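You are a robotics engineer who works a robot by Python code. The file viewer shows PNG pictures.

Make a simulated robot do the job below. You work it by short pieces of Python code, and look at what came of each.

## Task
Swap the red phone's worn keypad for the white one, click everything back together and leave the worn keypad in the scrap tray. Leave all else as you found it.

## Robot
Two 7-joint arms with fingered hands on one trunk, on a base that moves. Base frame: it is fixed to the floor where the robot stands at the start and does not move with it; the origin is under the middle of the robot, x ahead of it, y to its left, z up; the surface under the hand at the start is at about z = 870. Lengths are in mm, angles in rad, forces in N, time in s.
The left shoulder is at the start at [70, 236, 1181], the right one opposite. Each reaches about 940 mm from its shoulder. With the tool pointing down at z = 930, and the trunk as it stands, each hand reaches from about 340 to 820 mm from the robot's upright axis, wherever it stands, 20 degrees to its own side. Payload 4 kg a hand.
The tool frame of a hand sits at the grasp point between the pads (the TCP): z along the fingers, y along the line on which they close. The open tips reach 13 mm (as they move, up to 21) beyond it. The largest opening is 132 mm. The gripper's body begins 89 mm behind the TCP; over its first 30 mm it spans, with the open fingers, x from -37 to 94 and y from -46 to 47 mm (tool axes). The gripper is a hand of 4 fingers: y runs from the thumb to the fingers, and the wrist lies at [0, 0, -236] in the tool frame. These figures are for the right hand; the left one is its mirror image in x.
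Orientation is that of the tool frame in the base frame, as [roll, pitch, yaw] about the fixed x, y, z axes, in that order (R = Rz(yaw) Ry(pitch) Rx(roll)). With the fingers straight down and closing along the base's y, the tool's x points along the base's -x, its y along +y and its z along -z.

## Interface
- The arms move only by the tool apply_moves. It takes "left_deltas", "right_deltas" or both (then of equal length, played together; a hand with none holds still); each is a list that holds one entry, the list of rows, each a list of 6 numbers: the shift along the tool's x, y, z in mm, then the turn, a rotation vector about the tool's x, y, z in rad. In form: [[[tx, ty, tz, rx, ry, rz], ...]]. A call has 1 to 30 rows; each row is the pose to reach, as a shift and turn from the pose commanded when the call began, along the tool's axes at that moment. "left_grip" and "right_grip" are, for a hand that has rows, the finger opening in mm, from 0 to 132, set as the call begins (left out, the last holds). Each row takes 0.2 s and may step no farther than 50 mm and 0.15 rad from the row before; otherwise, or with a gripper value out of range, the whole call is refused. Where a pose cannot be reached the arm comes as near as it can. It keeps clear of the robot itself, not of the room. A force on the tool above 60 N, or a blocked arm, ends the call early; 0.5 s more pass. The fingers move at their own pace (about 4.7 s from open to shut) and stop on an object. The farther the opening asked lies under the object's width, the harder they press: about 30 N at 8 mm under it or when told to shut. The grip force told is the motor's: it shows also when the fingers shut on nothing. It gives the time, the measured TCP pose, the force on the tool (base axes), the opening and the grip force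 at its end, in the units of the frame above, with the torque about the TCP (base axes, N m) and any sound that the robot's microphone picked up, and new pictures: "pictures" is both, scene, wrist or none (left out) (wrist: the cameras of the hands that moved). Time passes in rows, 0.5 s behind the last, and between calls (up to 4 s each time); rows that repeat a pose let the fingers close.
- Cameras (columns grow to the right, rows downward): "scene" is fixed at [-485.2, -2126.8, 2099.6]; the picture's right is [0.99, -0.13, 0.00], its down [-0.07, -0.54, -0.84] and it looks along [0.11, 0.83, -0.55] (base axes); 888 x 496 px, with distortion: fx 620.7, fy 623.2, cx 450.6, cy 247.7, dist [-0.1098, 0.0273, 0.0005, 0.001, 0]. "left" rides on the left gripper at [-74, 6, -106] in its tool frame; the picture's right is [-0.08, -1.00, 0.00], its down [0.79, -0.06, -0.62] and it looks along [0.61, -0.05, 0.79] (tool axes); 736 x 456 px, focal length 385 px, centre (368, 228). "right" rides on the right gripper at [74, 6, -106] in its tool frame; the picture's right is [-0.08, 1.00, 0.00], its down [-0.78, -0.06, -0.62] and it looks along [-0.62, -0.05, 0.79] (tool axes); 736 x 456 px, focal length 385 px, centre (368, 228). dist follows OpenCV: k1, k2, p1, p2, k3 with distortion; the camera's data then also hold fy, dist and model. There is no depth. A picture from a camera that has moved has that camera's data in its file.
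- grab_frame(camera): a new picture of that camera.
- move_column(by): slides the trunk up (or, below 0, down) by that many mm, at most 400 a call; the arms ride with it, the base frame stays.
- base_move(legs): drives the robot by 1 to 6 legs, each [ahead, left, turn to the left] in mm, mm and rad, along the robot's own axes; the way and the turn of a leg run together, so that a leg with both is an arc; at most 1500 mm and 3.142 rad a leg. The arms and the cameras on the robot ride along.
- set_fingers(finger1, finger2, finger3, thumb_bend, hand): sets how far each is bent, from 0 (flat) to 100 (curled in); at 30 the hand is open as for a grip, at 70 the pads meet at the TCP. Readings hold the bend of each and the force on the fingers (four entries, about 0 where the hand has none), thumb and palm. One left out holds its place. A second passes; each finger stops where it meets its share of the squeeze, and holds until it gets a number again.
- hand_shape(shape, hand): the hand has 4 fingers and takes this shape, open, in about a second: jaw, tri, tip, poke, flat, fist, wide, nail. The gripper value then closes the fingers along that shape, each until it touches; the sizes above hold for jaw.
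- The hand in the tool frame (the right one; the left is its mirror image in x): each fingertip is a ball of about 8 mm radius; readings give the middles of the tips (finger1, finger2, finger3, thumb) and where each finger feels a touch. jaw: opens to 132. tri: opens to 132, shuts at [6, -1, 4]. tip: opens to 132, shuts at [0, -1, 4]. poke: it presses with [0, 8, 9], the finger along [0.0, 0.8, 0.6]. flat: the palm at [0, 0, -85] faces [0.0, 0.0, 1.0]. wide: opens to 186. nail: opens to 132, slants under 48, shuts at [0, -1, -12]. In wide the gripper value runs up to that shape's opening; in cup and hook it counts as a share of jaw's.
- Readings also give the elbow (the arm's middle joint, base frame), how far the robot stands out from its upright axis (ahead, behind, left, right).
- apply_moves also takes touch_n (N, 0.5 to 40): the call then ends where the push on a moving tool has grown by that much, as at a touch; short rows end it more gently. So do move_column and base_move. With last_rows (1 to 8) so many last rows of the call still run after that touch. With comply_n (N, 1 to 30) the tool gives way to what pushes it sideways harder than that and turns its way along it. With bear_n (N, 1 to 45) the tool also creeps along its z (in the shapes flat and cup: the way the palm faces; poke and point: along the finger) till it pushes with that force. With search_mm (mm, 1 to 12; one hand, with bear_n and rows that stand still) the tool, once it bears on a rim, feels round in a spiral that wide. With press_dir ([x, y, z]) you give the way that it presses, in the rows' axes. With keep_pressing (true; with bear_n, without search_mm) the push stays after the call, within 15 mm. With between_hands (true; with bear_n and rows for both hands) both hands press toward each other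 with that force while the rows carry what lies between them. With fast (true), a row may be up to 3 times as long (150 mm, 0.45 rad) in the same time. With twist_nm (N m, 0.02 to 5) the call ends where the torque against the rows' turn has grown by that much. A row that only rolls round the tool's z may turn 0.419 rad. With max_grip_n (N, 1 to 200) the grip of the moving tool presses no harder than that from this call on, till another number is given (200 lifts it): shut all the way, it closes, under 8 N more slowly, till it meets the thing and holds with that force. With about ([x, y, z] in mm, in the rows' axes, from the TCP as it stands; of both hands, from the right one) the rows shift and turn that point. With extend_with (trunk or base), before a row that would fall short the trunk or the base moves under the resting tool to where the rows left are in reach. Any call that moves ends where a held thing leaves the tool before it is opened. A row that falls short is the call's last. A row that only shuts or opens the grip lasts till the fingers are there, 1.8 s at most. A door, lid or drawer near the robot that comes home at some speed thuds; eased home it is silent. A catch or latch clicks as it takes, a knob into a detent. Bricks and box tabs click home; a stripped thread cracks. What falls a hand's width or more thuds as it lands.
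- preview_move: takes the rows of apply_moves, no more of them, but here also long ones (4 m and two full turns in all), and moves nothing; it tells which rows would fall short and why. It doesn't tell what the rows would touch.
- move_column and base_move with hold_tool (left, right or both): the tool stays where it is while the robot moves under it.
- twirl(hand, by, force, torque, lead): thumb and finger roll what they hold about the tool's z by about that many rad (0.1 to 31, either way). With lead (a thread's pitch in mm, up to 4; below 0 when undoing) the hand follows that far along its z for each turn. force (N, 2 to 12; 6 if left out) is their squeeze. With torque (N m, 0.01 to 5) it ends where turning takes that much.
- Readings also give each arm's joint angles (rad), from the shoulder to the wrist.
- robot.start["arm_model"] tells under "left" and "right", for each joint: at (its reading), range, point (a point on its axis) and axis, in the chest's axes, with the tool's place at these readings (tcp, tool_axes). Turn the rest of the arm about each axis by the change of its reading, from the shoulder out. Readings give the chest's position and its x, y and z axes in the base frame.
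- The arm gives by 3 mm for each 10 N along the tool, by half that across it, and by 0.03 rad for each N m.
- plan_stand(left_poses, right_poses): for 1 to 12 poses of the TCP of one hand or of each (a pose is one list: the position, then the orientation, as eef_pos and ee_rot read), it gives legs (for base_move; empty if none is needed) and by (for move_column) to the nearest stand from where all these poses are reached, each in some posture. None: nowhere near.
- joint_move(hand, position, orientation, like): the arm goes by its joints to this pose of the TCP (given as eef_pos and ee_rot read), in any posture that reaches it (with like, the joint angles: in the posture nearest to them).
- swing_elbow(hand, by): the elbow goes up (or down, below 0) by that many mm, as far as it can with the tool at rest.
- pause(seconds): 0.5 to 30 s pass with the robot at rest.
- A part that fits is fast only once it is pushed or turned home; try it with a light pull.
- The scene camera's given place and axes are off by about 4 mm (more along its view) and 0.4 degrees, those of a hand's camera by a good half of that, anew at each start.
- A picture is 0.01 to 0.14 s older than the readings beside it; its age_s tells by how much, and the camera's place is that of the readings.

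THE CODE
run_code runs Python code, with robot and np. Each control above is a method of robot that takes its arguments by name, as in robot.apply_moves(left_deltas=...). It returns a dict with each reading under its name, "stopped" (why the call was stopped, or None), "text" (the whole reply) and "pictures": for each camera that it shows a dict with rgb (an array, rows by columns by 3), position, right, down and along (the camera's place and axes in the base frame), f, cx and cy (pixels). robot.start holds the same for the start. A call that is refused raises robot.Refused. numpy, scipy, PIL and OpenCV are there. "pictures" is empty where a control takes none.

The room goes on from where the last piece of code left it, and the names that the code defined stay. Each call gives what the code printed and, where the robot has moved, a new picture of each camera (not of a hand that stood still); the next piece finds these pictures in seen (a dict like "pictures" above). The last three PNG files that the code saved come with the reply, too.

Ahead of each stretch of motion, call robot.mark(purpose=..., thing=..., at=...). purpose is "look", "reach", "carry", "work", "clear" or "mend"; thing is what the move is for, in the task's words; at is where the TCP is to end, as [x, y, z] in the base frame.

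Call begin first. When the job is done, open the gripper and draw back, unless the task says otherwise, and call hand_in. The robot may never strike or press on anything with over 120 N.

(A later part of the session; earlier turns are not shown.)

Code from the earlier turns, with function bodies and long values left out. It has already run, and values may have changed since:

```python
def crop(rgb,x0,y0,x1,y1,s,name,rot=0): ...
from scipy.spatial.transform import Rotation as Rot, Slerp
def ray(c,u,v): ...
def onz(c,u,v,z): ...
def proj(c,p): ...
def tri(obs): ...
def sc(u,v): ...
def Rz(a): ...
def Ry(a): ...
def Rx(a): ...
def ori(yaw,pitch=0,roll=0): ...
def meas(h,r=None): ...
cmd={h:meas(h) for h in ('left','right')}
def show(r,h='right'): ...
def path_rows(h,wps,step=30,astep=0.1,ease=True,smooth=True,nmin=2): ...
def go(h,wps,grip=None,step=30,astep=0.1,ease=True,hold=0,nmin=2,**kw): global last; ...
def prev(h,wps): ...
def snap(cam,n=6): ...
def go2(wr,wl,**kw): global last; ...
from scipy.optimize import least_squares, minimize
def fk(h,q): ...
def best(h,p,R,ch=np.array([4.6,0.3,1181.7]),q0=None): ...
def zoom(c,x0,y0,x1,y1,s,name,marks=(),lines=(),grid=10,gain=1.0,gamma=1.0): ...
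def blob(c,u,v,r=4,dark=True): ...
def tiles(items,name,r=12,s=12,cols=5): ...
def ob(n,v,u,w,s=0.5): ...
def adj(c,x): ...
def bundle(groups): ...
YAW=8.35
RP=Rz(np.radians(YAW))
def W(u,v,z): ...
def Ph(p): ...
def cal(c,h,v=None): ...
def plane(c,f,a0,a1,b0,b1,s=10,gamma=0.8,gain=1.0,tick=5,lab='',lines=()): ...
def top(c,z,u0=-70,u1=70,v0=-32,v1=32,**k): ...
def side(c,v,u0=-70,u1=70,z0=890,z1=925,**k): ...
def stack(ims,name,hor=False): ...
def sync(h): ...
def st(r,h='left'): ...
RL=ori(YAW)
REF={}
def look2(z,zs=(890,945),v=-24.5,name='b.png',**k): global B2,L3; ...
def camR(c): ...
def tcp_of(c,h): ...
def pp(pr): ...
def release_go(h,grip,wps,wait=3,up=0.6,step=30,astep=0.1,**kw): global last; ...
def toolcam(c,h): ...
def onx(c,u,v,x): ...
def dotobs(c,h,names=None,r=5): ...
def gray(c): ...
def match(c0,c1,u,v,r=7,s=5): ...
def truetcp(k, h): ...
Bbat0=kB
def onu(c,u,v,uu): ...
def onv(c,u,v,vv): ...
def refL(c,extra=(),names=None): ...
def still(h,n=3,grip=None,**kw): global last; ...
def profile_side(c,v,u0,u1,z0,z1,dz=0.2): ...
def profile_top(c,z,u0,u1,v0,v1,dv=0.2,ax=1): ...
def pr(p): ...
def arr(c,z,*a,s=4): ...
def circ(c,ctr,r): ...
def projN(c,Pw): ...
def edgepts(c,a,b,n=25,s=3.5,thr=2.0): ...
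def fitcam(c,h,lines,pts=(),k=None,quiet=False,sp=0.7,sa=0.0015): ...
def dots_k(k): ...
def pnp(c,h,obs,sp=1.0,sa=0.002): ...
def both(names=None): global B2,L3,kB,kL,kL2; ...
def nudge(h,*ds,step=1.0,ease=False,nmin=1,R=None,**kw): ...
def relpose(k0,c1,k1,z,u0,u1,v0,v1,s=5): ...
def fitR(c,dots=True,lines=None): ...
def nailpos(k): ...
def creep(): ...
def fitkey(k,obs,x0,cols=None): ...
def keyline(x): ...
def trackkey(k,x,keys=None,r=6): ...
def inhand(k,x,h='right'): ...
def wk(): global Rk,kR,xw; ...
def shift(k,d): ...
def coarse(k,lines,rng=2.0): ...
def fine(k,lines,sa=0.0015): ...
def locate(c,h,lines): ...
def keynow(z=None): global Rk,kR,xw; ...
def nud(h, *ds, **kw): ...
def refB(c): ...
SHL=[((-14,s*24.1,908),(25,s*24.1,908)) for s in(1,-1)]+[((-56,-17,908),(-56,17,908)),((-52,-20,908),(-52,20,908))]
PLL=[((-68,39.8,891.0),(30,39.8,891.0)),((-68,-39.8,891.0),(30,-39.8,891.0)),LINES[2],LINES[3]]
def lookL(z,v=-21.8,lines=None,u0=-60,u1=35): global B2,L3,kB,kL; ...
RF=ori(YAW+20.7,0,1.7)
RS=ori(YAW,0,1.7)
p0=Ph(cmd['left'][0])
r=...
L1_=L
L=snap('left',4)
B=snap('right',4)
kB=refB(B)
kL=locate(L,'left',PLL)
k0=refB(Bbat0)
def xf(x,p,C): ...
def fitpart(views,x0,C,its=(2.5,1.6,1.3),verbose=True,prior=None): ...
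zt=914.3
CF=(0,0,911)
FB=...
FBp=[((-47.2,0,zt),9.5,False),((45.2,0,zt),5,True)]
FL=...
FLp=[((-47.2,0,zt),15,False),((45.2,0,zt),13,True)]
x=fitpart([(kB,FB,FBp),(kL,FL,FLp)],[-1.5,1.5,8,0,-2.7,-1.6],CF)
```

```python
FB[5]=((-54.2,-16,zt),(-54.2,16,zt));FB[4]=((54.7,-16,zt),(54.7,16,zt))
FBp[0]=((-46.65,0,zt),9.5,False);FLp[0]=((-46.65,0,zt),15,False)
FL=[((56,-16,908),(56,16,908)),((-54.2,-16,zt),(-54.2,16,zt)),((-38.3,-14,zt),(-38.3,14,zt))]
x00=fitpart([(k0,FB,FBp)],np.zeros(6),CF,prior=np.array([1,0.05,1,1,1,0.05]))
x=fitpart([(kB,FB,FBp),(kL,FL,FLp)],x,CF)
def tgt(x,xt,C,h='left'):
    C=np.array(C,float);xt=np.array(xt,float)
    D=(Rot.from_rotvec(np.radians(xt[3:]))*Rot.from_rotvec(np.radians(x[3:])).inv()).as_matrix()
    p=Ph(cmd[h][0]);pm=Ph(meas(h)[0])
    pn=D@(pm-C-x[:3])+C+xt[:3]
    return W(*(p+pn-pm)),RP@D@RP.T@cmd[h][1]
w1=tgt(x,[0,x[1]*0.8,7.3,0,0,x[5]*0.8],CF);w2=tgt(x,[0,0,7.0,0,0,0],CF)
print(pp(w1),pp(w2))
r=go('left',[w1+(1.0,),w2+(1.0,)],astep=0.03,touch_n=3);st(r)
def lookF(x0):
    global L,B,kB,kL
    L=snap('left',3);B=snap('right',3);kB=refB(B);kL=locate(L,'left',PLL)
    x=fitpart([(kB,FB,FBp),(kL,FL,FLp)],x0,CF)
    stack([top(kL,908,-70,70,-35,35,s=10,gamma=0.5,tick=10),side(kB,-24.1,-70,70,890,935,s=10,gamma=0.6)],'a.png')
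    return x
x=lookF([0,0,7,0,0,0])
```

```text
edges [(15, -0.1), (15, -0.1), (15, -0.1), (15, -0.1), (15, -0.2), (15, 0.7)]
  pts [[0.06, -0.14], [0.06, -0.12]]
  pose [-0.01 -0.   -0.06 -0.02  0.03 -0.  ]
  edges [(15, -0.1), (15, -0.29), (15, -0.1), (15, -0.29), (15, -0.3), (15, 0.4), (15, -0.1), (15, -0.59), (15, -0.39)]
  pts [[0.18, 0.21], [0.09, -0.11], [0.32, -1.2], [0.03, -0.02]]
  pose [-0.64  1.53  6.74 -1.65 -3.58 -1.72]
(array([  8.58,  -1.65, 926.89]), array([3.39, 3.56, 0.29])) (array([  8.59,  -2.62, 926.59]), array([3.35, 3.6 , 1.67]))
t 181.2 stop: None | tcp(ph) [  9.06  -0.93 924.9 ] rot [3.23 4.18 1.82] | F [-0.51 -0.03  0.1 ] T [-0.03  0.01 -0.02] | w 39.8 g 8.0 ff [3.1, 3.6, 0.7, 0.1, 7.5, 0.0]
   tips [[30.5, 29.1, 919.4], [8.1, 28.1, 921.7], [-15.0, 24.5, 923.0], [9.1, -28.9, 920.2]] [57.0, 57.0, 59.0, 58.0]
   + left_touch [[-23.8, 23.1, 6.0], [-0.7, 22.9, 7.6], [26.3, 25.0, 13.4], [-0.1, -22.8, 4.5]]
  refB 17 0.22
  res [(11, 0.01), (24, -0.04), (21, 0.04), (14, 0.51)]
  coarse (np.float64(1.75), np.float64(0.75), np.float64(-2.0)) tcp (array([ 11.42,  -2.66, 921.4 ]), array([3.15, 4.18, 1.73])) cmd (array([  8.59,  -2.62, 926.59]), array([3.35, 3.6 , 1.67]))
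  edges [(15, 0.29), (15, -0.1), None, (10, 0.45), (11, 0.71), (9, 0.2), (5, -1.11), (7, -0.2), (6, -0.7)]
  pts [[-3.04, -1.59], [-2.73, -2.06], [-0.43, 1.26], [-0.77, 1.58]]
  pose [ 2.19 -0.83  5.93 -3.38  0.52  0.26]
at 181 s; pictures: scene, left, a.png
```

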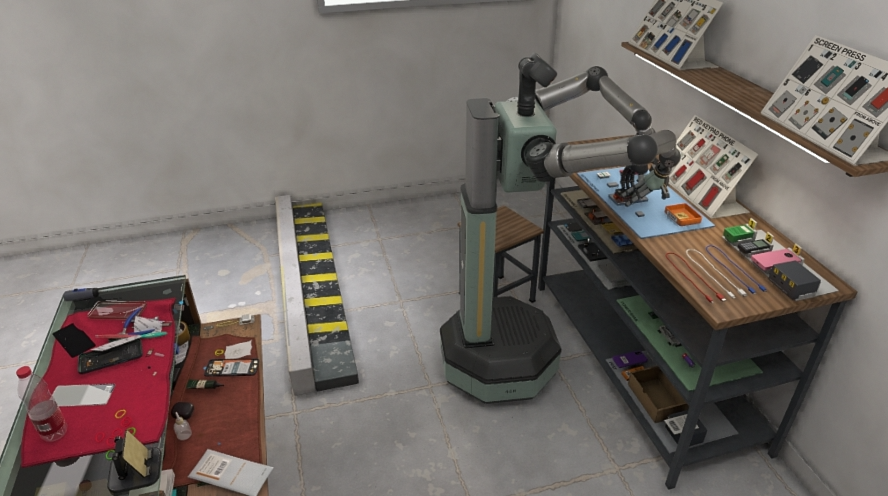

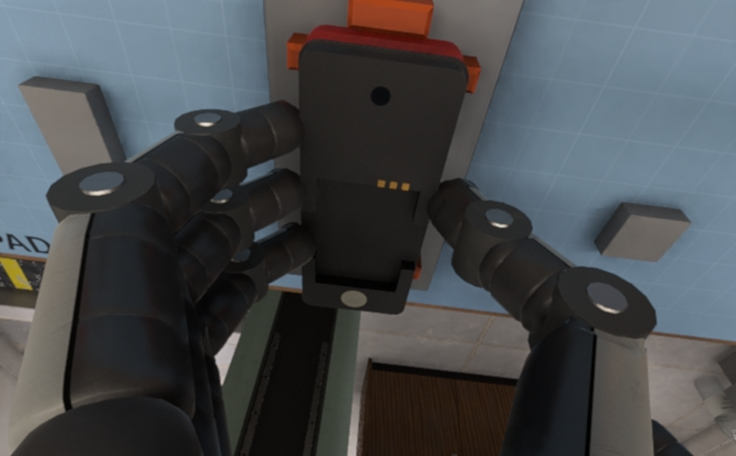

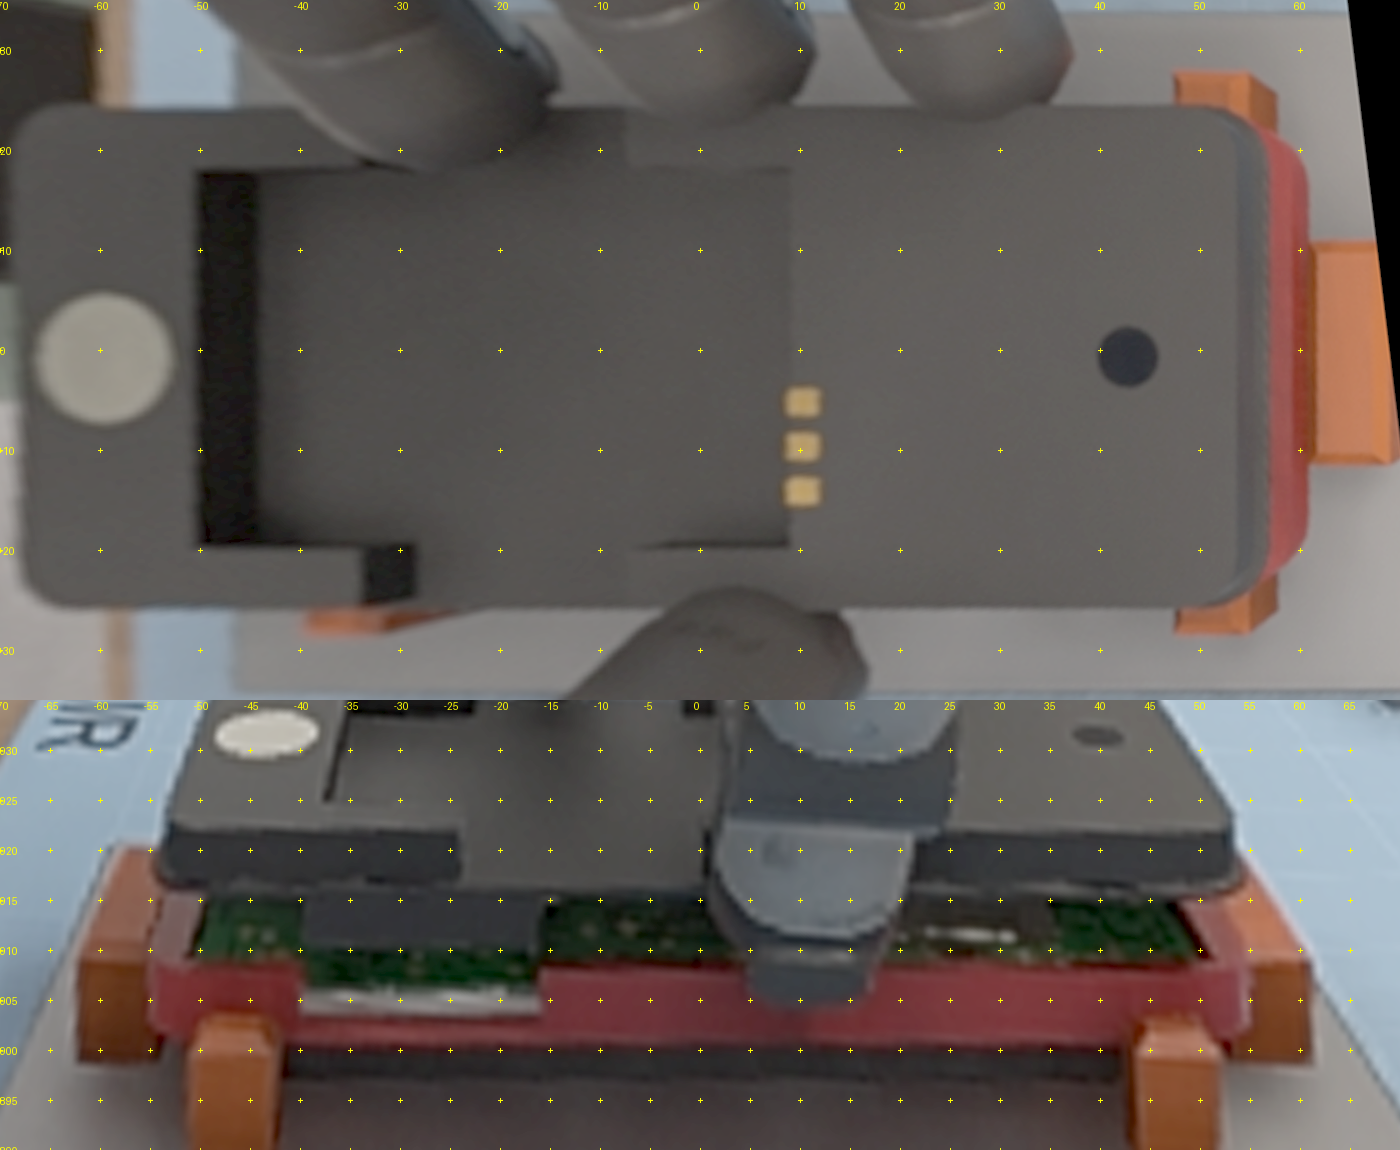

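```python
k1=locate(L1_,'left',PLL)
kc=locate(REF['cover']['L'],'left',PLL)
stack([top(k1,887.8,-40,30,95,150,s=8,gamma=0.7),top(k1,887.8,-40,30,-135,-80,s=8,gamma=0.7),top(k1,903,35,80,-35,35,s=8,gamma=0.7)],'a.png',hor=True)
stack([top(kc,887.8,-40,30,95,150,s=8,gamma=0.7),top(kB,887.8,-40,30,-135,-80,s=8,gamma=0.7),top(kc,903,35,80,-35,35,s=8,gamma=0.7)],'b.png',hor=True)
```

```text
res [(20, -0.03), (22, 0.03), (14, 0.11), (15, 0.13)]
  coarse (np.float64(-0.25), np.float64(-1.25), np.float64(-2.0)) tcp (array([  7.75,  -0.55, 923.03]), array([ 1.63,  0.32, -0.09])) cmd (array([  8.59,  -2.62, 926.59]), array([3.35, 3.6 , 1.67]))
  res [(21, 0.01), (21, -0.0), (13, -0.01), (13, 0.01)]
  coarse (np.float64(-0.25), np.float64(0.0), np.float64(-1.0)) tcp (array([  0.67,  -1.26, 915.45]), array([-0.44,  0.09, -0.06])) cmd (array([  8.59,  -2.62, 926.59]), array([3.35, 3.6 , 1.67]))
at 181 s; pictures: a.png, b.png
```

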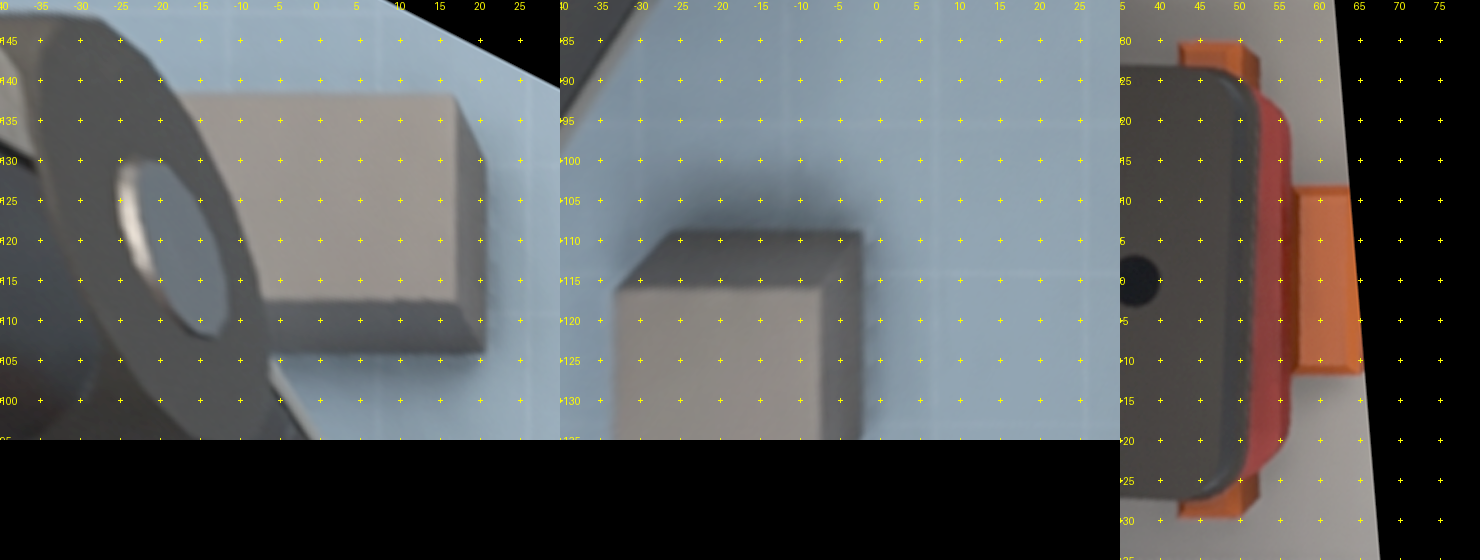

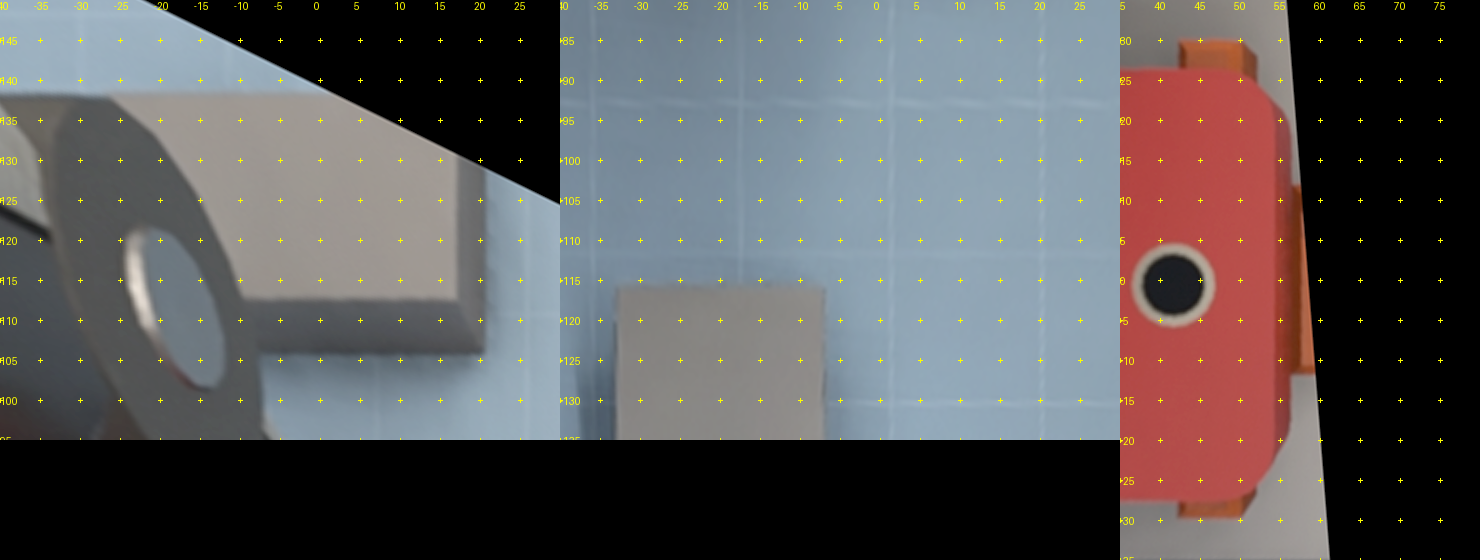

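```python
XL=[((17.1,115,887.8),(17.1,136,887.8)),((-2,112.6,887.8),(15,112.6,887.8)),((-8,138.5,887.8),(14,138.5,887.8)),((-7.35,-118,887.8),(-7.35,-140,887.8)),((-33.25,-118,887.8),(-33.25,-140,887.8)),((-31,-115.9,887.8),(-9,-115.9,887.8))]
for a,b in XL:
    e=edgepts(k1,a,b,20,1.6,1.0);print(len(e),np.median([(proj(k1,p)-q)@n for p,q,n in e]).round(2),end='; ')
PLX=[((-60,39.8,891.0),(58,39.8,891.0)),((-60,-39.8,891.0),(60,-39.8,891.0))]+PLL[2:]+XL
def locX(c):
    k,d=coarse(shift(cal(c,'left'),(0,0,-0.7)),PLX,rng=2.5);k=fine(k,PLX);print('  coarse',np.array(d),'tcp',pp(truetcp(k,'left')),'cmd',pp(cmd['left']));return k
def lookF(x0):
    global L,B,kB,kL
    L=snap('left',3);B=snap('right',3);kB=refB(B);kL=locX(L)
    x=fitpart([(kB,FB,FBp),(kL,FL,FLp)],x0,CF)
    stack([top(kL,908,-70,70,-35,35,s=10,gamma=0.5,tick=10),side(kB,-24.1,-70,70,890,935,s=10,gamma=0.6)],'a.png')
    return x
x=lookF([0,0,7,0,0,0])
```

```text
20 0.3; 20 -0.15; 20 -0.3; 20 -0.2; 20 -0.3; 20 -0.4;   refB 17 0.21
  res [(19, 0.19), (22, 0.29), (10, 0.09), (14, 0.3), (30, 0.08), (30, -0.0), (30, -0.1), (30, 0.15), (30, -0.1), (30, -0.2)]
  coarse [-0.5   1.25  0.  ] tcp (array([  9.01,  -2.11, 922.87]), array([3.23, 4.17, 1.61])) cmd (array([  8.59,  -2.62, 926.59]), array([3.35, 3.6 , 1.67]))
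  edges [(14, -0.05), (15, -0.0), (15, 0.0), (15, -0.1), (15, -0.2), (15, 0.9), (15, -0.1), (15, -0.1), (15, -0.2)]
  pts [[-0.12, -0.11], [-0.06, -0.14], [0.05, -0.24], [0.01, -0.03]]
  pose [ 0.27 -0.21  7.16 -0.03  0.24  0.09]
at 181 s; pictures: a.png
```

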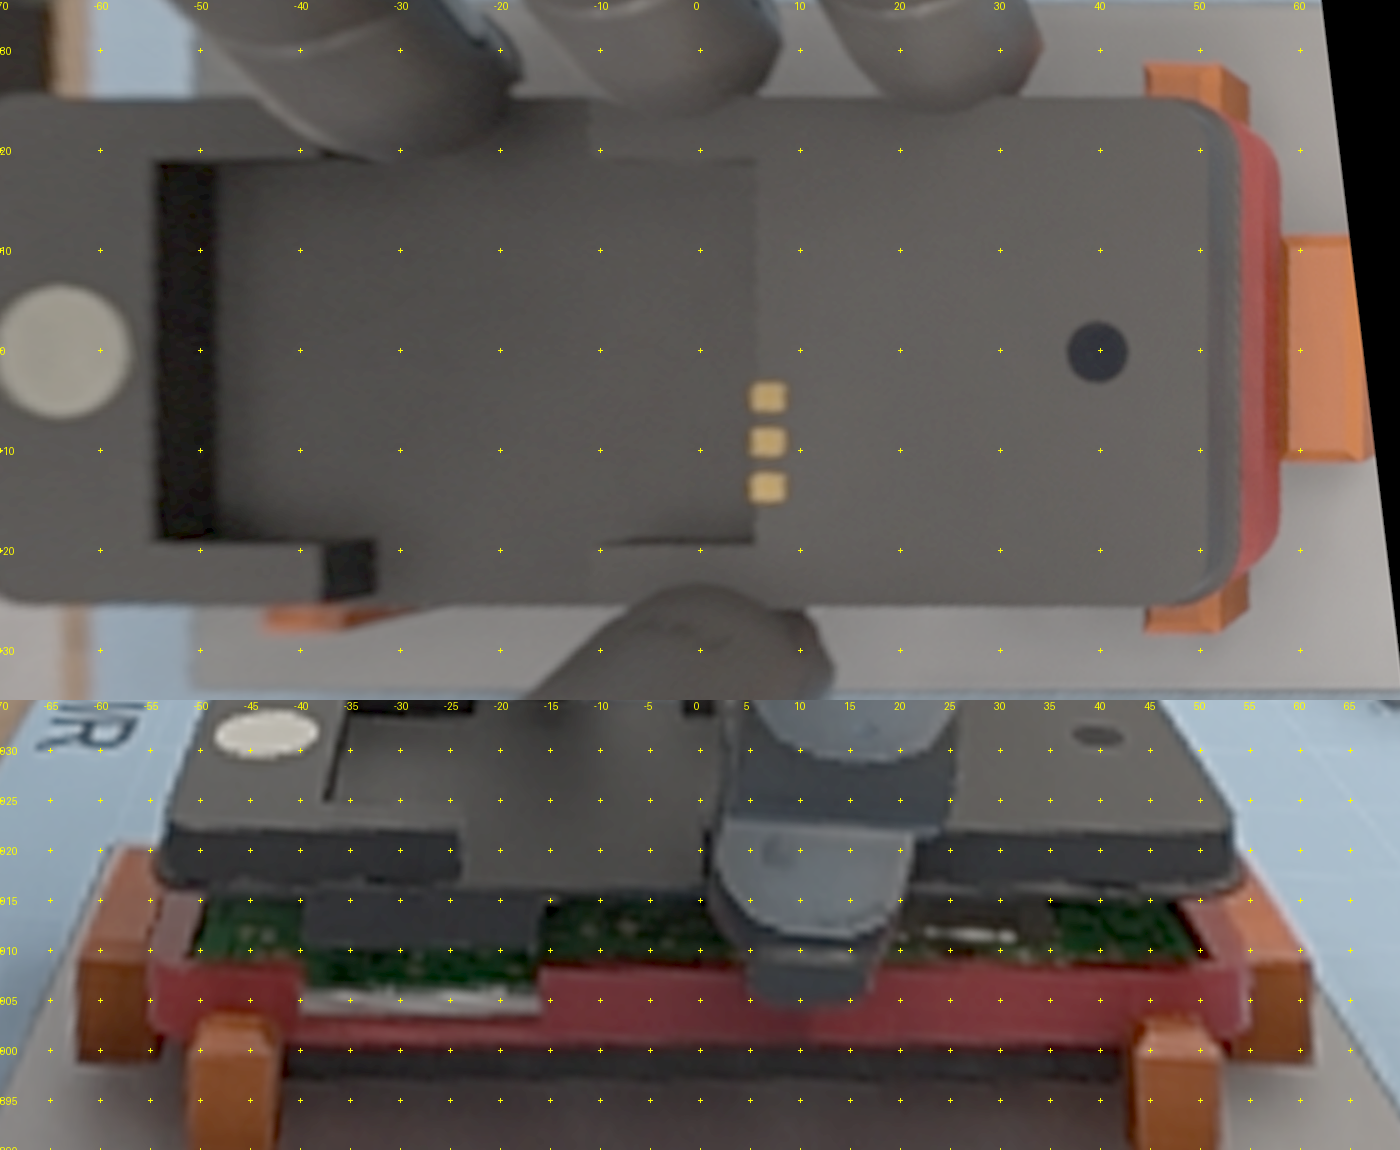

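```python
w1=tgt(x,[0,0,6.0,0,0,0],CF)
p0,R0_=cmd['left'];d=Ph(w1[0])-Ph(p0)
r=nud('left',tuple(d),(0,0,-6.6),step=1.0,R=w1[1],touch_n=3);st(r)
x=lookF([0,0,max(0,7.16+meas('left')[0][2]-924.9),0,0,0])
```

```text
t 183.6 stop: stopped in row 8 (left hand): the force on the tool changed by as much as was asked; the commanded pose now lies on the row's line, as far along as the tool got | tcp(ph) [  8.47  -0.84 918.  ] rot [3.01 3.66 1.78] | F [-0.33 -0.15 -1.  ] T [0.01 0.01 0.02] | w 39.8 g 7.6 ff [2.9, 3.2, 0.7, 0.0, 7.6, 0.0]
   tips [[30.0, 29.1, 912.6], [7.6, 28.2, 914.6], [-15.6, 24.6, 915.8], [8.5, -28.8, 913.4]] [57.0, 57.0, 59.0, 58.0]
   + left_touch [[-22.6, 22.2, 5.5], [-0.5, 22.2, 6.5], [26.9, 24.7, 12.6], [0.0, -23.5, 5.3]]
   + heard snap
   + stopped in row 8 (left hand) the force on the tool changed by as much as was asked; the commanded pose now lies on the row's line, as far along as the tool got
  refB 17 0.24
  res [(19, -0.09), (24, 0.41), (15, -0.2), (17, 0.5), (30, 0.1), (30, 0.0), (30, 0.0), (30, 0.1), (30, -0.1), (30, -0.2)]
  coarse [-0.5  -0.25 -0.5 ] tcp (array([  8.78,  -1.78, 915.98]), array([3.13, 3.65, 1.59])) cmd (array([  8.29,  -2.43, 919.69]), array([3.38, 3.36, 1.58]))
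  edges [(14, -0.01), (15, -0.1), (15, -0.1), (15, -0.1), (15, -0.1), (15, 0.8), (15, -0.1), (15, -0.19), (15, -0.19)]
  pts [[0.0, -0.18], [-0.06, -0.12], [0.04, -0.26], [0.01, -0.07]]
  pose [ 0.06  0.02  0.01 -0.   -0.01  0.08]
at 184 s; pictures: scene, left, a.png
```

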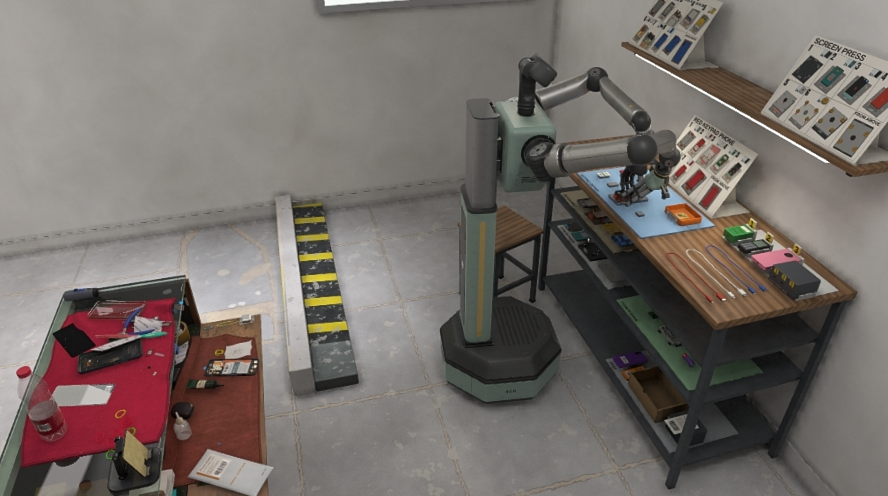

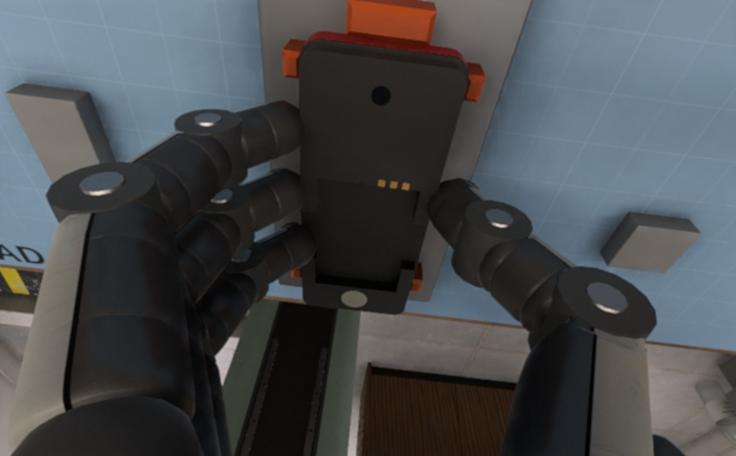

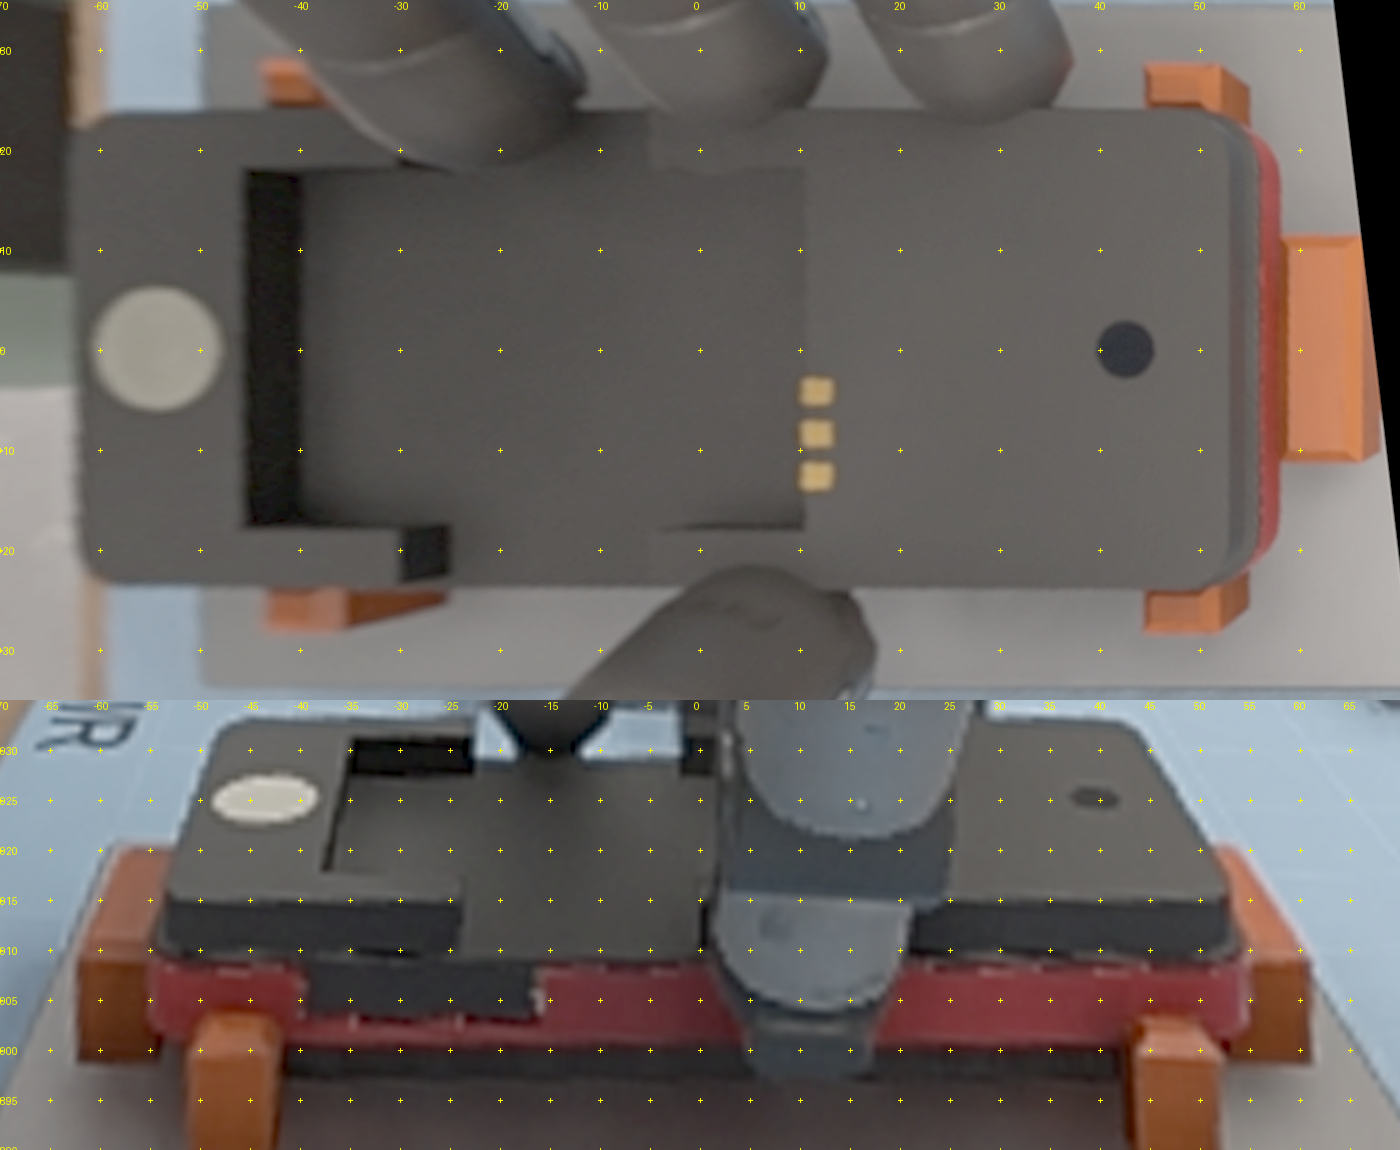

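```python
robot.mark(purpose='work',thing='black frame',at=[float(v) for v in cmd['left'][0]+[0,0,1.5]])
r=nud('left',(0,0,1.5),step=0.75,hold=2);st(r)
x=lookF([0,0,0.2,0,0,0])
```

```text
t 184.4 stop: None | tcp(ph) [  8.19  -0.7  918.4 ] rot [3.01 3.66 1.78] | F [ 0.56 -0.99 -2.9 ] T [-0.   -0.02  0.05] | w 39.8 g 7.4 ff [2.7, 3.0, 0.3, 0.0, 7.2, 0.1]
   tips [[29.9, 28.4, 913.3], [7.3, 28.3, 915.0], [-15.9, 24.8, 916.2], [8.4, -30.0, 913.6]] [58.0, 57.0, 59.0, 58.0]
   + left_mean force [1.36, -1.16, -2.64]
   + left_touch [[-22.7, 21.7, 5.5], [0.3, 22.7, 7.0], None, [0.1, -23.3, 5.6]]
   + right_mean force [0.0, 0.11, -0.25]
  refB 17 0.22
  res [(17, -0.09), (25, 0.43), (14, -0.15), (19, 0.4), (30, 0.03), (30, 0.1), (30, -0.11), (30, 0.11), (30, -0.09), (30, -0.19)]
  coarse [-0.5  -0.25 -0.5 ] tcp (array([  8.51,  -1.64, 916.35]), array([3.12, 3.62, 1.61])) cmd (array([  8.29,  -2.43, 921.19]), array([3.38, 3.36, 1.58]))
  edges [(15, -0.1), (15, -0.1), (15, -0.1), (15, -0.1), (15, -0.2), (15, 0.8), (15, -0.1), (15, -0.2), (15, -0.2)]
  pts [[0.02, -0.15], [0.02, -0.09], [0.07, -0.34], [0.04, -0.18]]
  pose [ 0.06  0.02  0.04  0.   -0.04  0.08]
at 184 s; pictures: scene, a.png
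```

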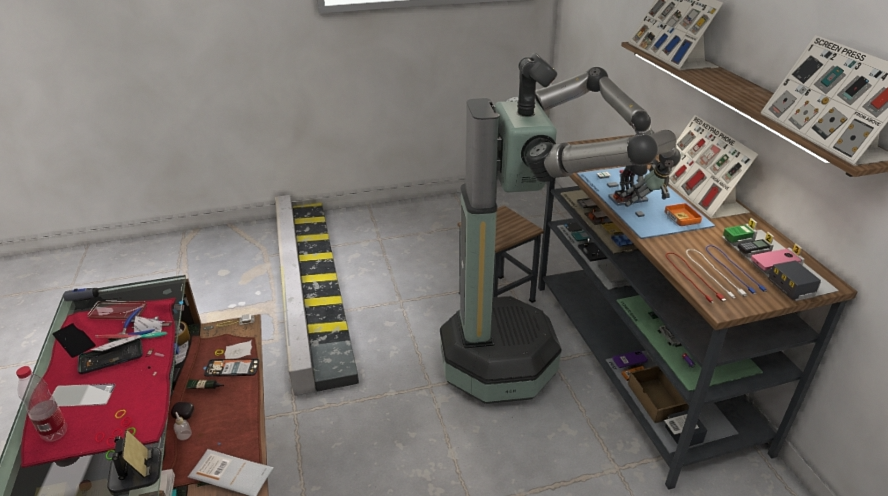

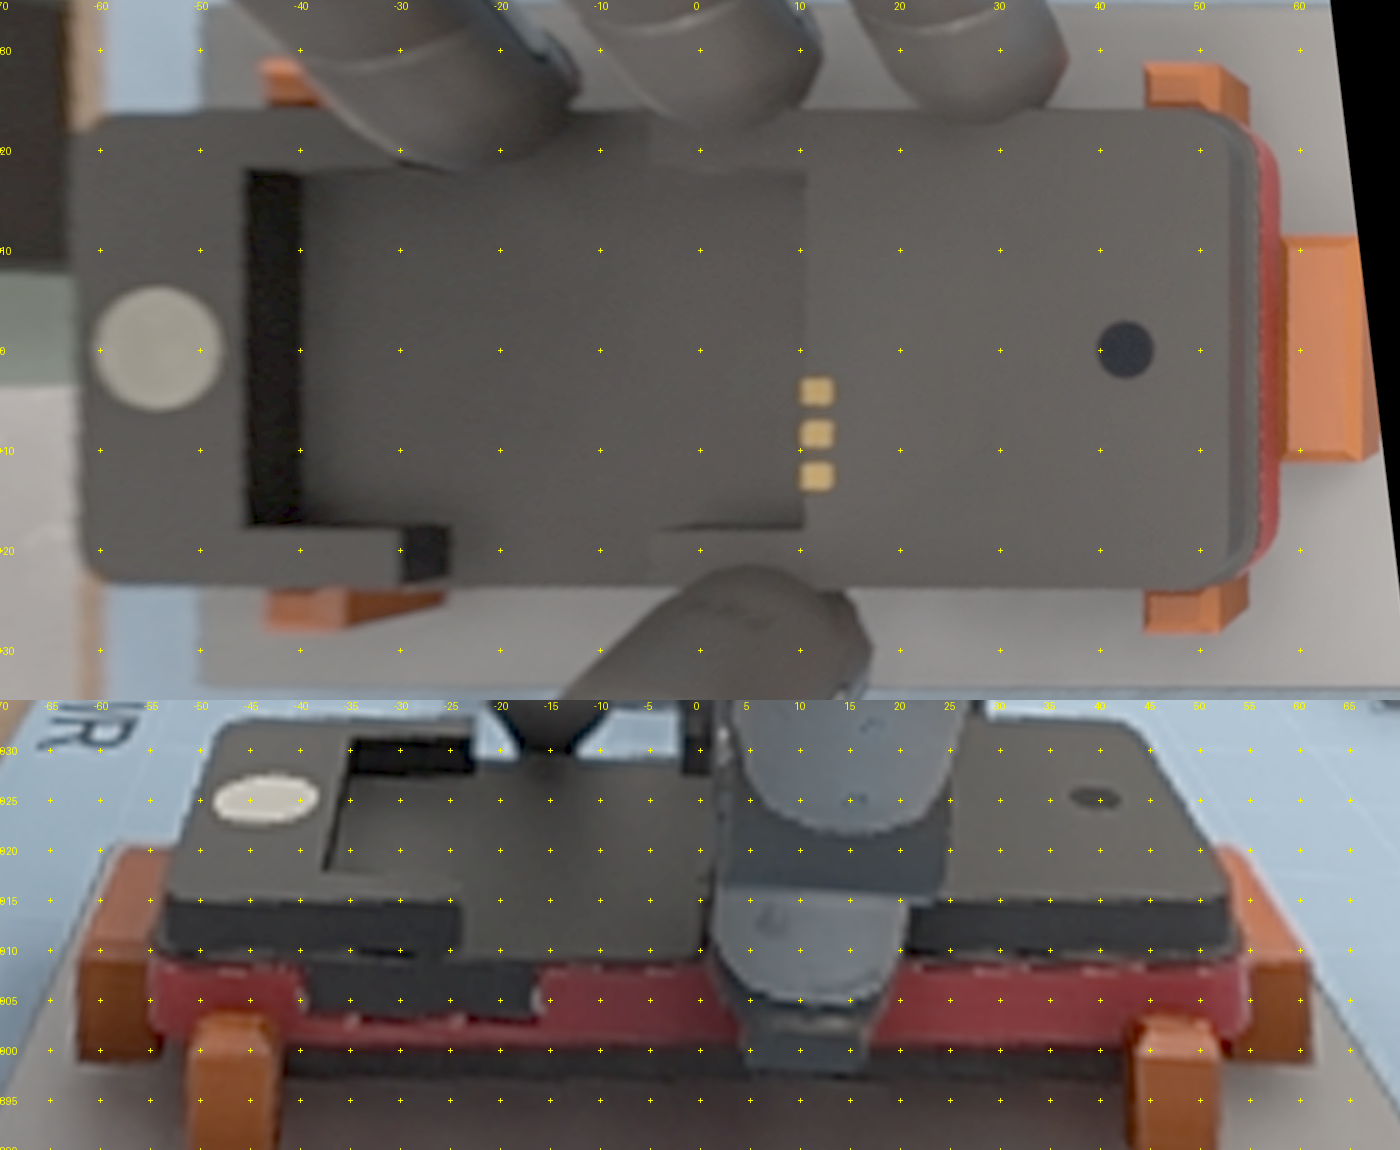

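```python
REF['frame_seated']=dict(L=L,B=B)
robot.mark(purpose='clear',thing='black frame',at=[float(v) for v in cmd['left'][0]])
r=robot.hand_shape(shape='nail',hand='left');last=r;st(r)
wps=[(W(8,2,942),ori(YAW+1,-2,2),14),(W(5,45,950),RL,24),(W(-2,150,945),RL,26),(W(-5.5,205,925),RL,18),(W(-5.5,209.4,915),RL,7),(W(-5.5,209.4,903),RL,4)]
print(pp((W(0,0,0),ori(YAW+1,-2,2))),pp(cmd['left']))
print(prev('left',wps)[:200])
```

```text
t 185.3 stop: None | tcp(ph) [  8.41  -0.53 919.4 ] rot [3.01 3.66 1.78] | F [ 0.54  0.22 -0.5 ] T [-0.02  0.02  0.02] | w 125.9 g 0.0 ff [0.0, 0.1, 0.1, 0.0, 0.0, 0.1]
   tips [[28.7, 95.4, 928.7], [5.3, 71.4, 917.3], [-16.6, 96.2, 933.9], [10.8, -71.0, 910.8]] [9.0, 31.0, 5.0, 33.0]
(array([0., 0., 0.]), array([1.98, 2.02, 0.96])) (array([  8.29,  -2.43, 921.19]), array([3.38, 3.36, 1.58]))
every row is in reach
left fingertips at the last pose, as now bent (base frame): [[485.0, 305.0, 909.0], [465.0, 278.0, 896.0], [439.0, 300.0, 910.0], [487.0, 136.0, 897.0]]
at 185 s; pictures: scene, left
```

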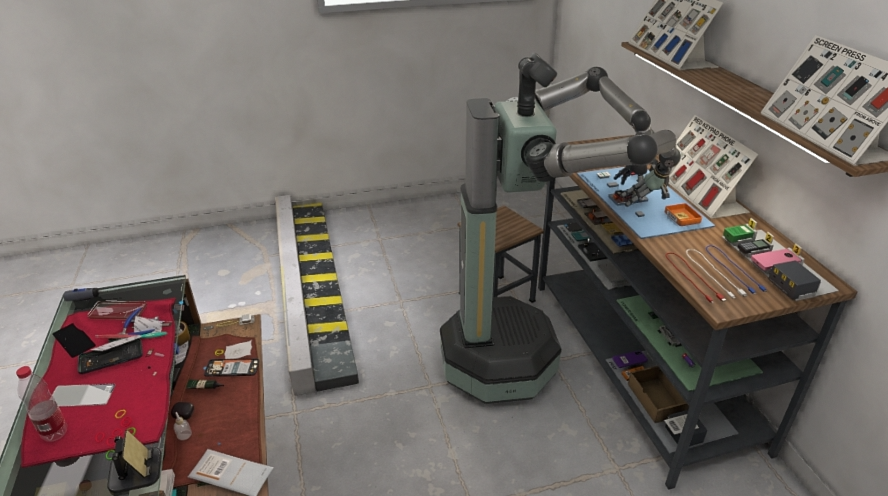

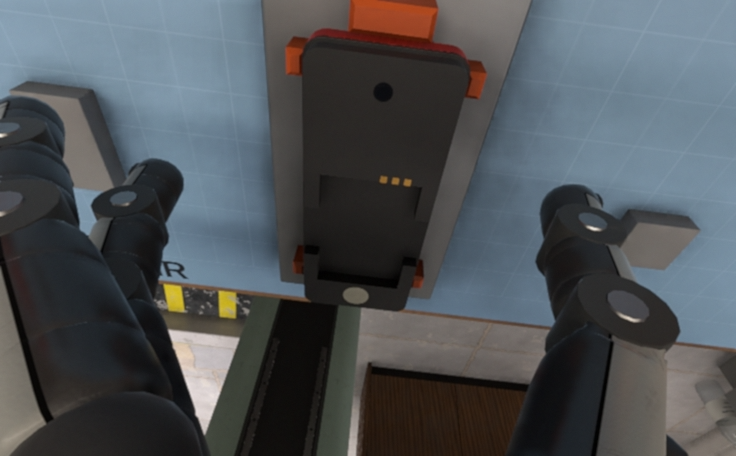

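```python
L=snap('left',3);kL=locX(L);REF['bay']=dict(L=L,k=kL)
robot.mark(purpose='reach',thing='battery',at=[float(v) for v in W(-5,210.3,887.3)])
r=go('left',wps,grip=40,max_grip_n=7,nmin=21);st(r)
L=snap('left',3);B=snap('right',3);kB=refB(B);kL=cal(L,'left');print(pp(truetcp(kL,'left')))
stack([top(kL,892.7,-45,35,175,245,s=10,gamma=0.7),top(REF['bay']['k'],914.3,-55,25,-35,35,s=10,gamma=0.5)],'a.png',hor=True)
```

```text
res [(29, 0.19), (23, 0.38), (12, 0.0), (22, 0.1), (30, -0.0), (30, -0.09), (12, 0.26), (30, 0.06), (27, -0.1), (27, -0.43)]
  coarse [ 0.  -0.5 -1. ] tcp (array([  8.47,  -1.3 , 917.7 ]), array([3.15, 3.68, 1.59])) cmd (array([  8.29,  -2.43, 921.19]), array([3.38, 3.36, 1.58]))
t 190.0 stop: None | tcp(ph) [ -6.22 211.04 901.5 ] rot [0.15 0.34 0.22] | F [ 0.34  0.96 -0.6 ] T [ 0.01 -0.    0.01] | w 40.0 g 0.0 ff [0.0, 0.1, 0.1, 0.1, 0.0, 0.1]
   tips [[16.5, 309.7, 909.0], [-6.8, 238.5, 912.5], [-28.9, 310.8, 912.5], [-5.6, 181.1, 913.2]] [5.0, 62.0, 2.0, 44.0]
  refB 14 0.31
(array([ -6.88, 211.04, 900.74]), array([0.09, 0.31, 0.19]))
at 190 s; pictures: scene, left, a.png
```

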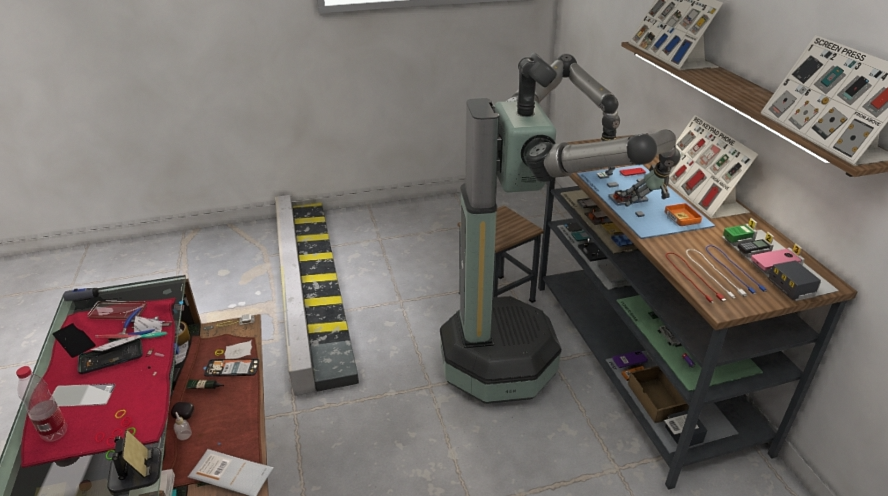

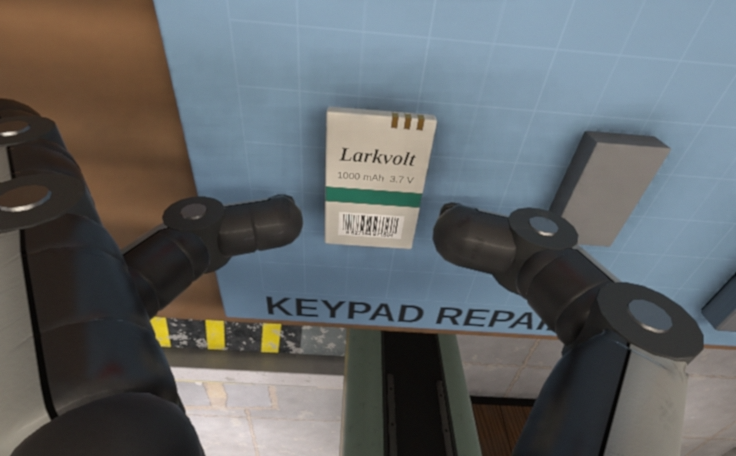

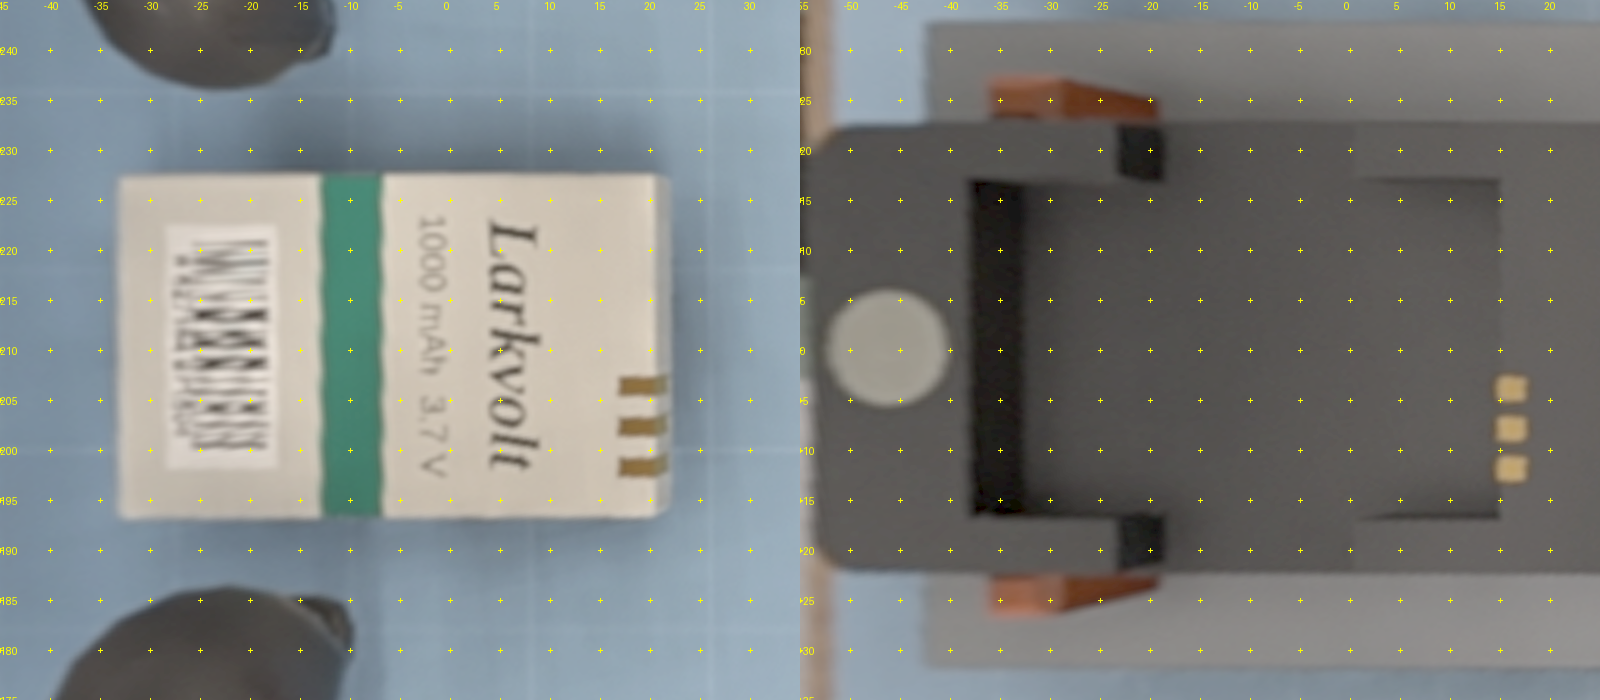

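```python
r=nud('left',(1.3,-1.8,-7),(0,0,-6.7),step=3.5,touch_n=3,grip=37);st(r)
r=still('left',4,grip=15,max_grip_n=7);st(r)
L=snap('left',3);B=snap('right',3);kB=refB(B);kL=cal(L,'left');print(pp(truetcp(kL,'left')))
stack([top(kL,892.7,-45,35,175,245,s=10,gamma=0.7),side(kB,193.8,-45,35,870,925,s=10,gamma=0.6)],'a.png',hor=True)
```

```text
t 192.0 stop: None | tcp(ph) [ -4.97 207.83 887.6 ] rot [0.15 0.34 0.22] | F [-0.2   0.74 -0.6 ] T [ 0.02 -0.03 -0.01] | w 36.2 g 0.0 ff [0.1, 0.1, 0.0, 0.0, 0.0, 0.0]
   tips [[18.1, 310.8, 899.6], [-4.6, 234.0, 898.6], [-28.4, 306.4, 896.4], [-4.4, 179.6, 900.1]] [1.0, 63.0, 3.0, 45.0]
t 193.7 stop: None | tcp(ph) [ -4.99 207.73 887.8 ] rot [0.03 0.34 0.22] | F [-0.41  0.67  0.2 ] T [-0.01  0.   -0.01] | w 27.5 g 6.7 ff [0.0, 5.6, 0.0, 0.0, 5.5, 0.0]
   tips [[18.1, 291.1, 885.8], [-4.7, 229.4, 898.8], [-28.5, 292.6, 886.3], [-5.0, 184.1, 899.6]] [22.0, 67.0, 19.0, 50.0]
   + left_mean force [-0.12, 0.05, 0.41]
   + left_touch [None, [-0.3, 16.9, -3.9], None, [-0.1, -17.3, -4.5]]
   + right_mean force [0.08, -0.08, 0.06]
  refB 13 0.28
(array([ -4.73, 208.14, 887.62]), array([0.13, 0.22, 0.14]))
at 194 s; pictures: scene, left, a.png
```

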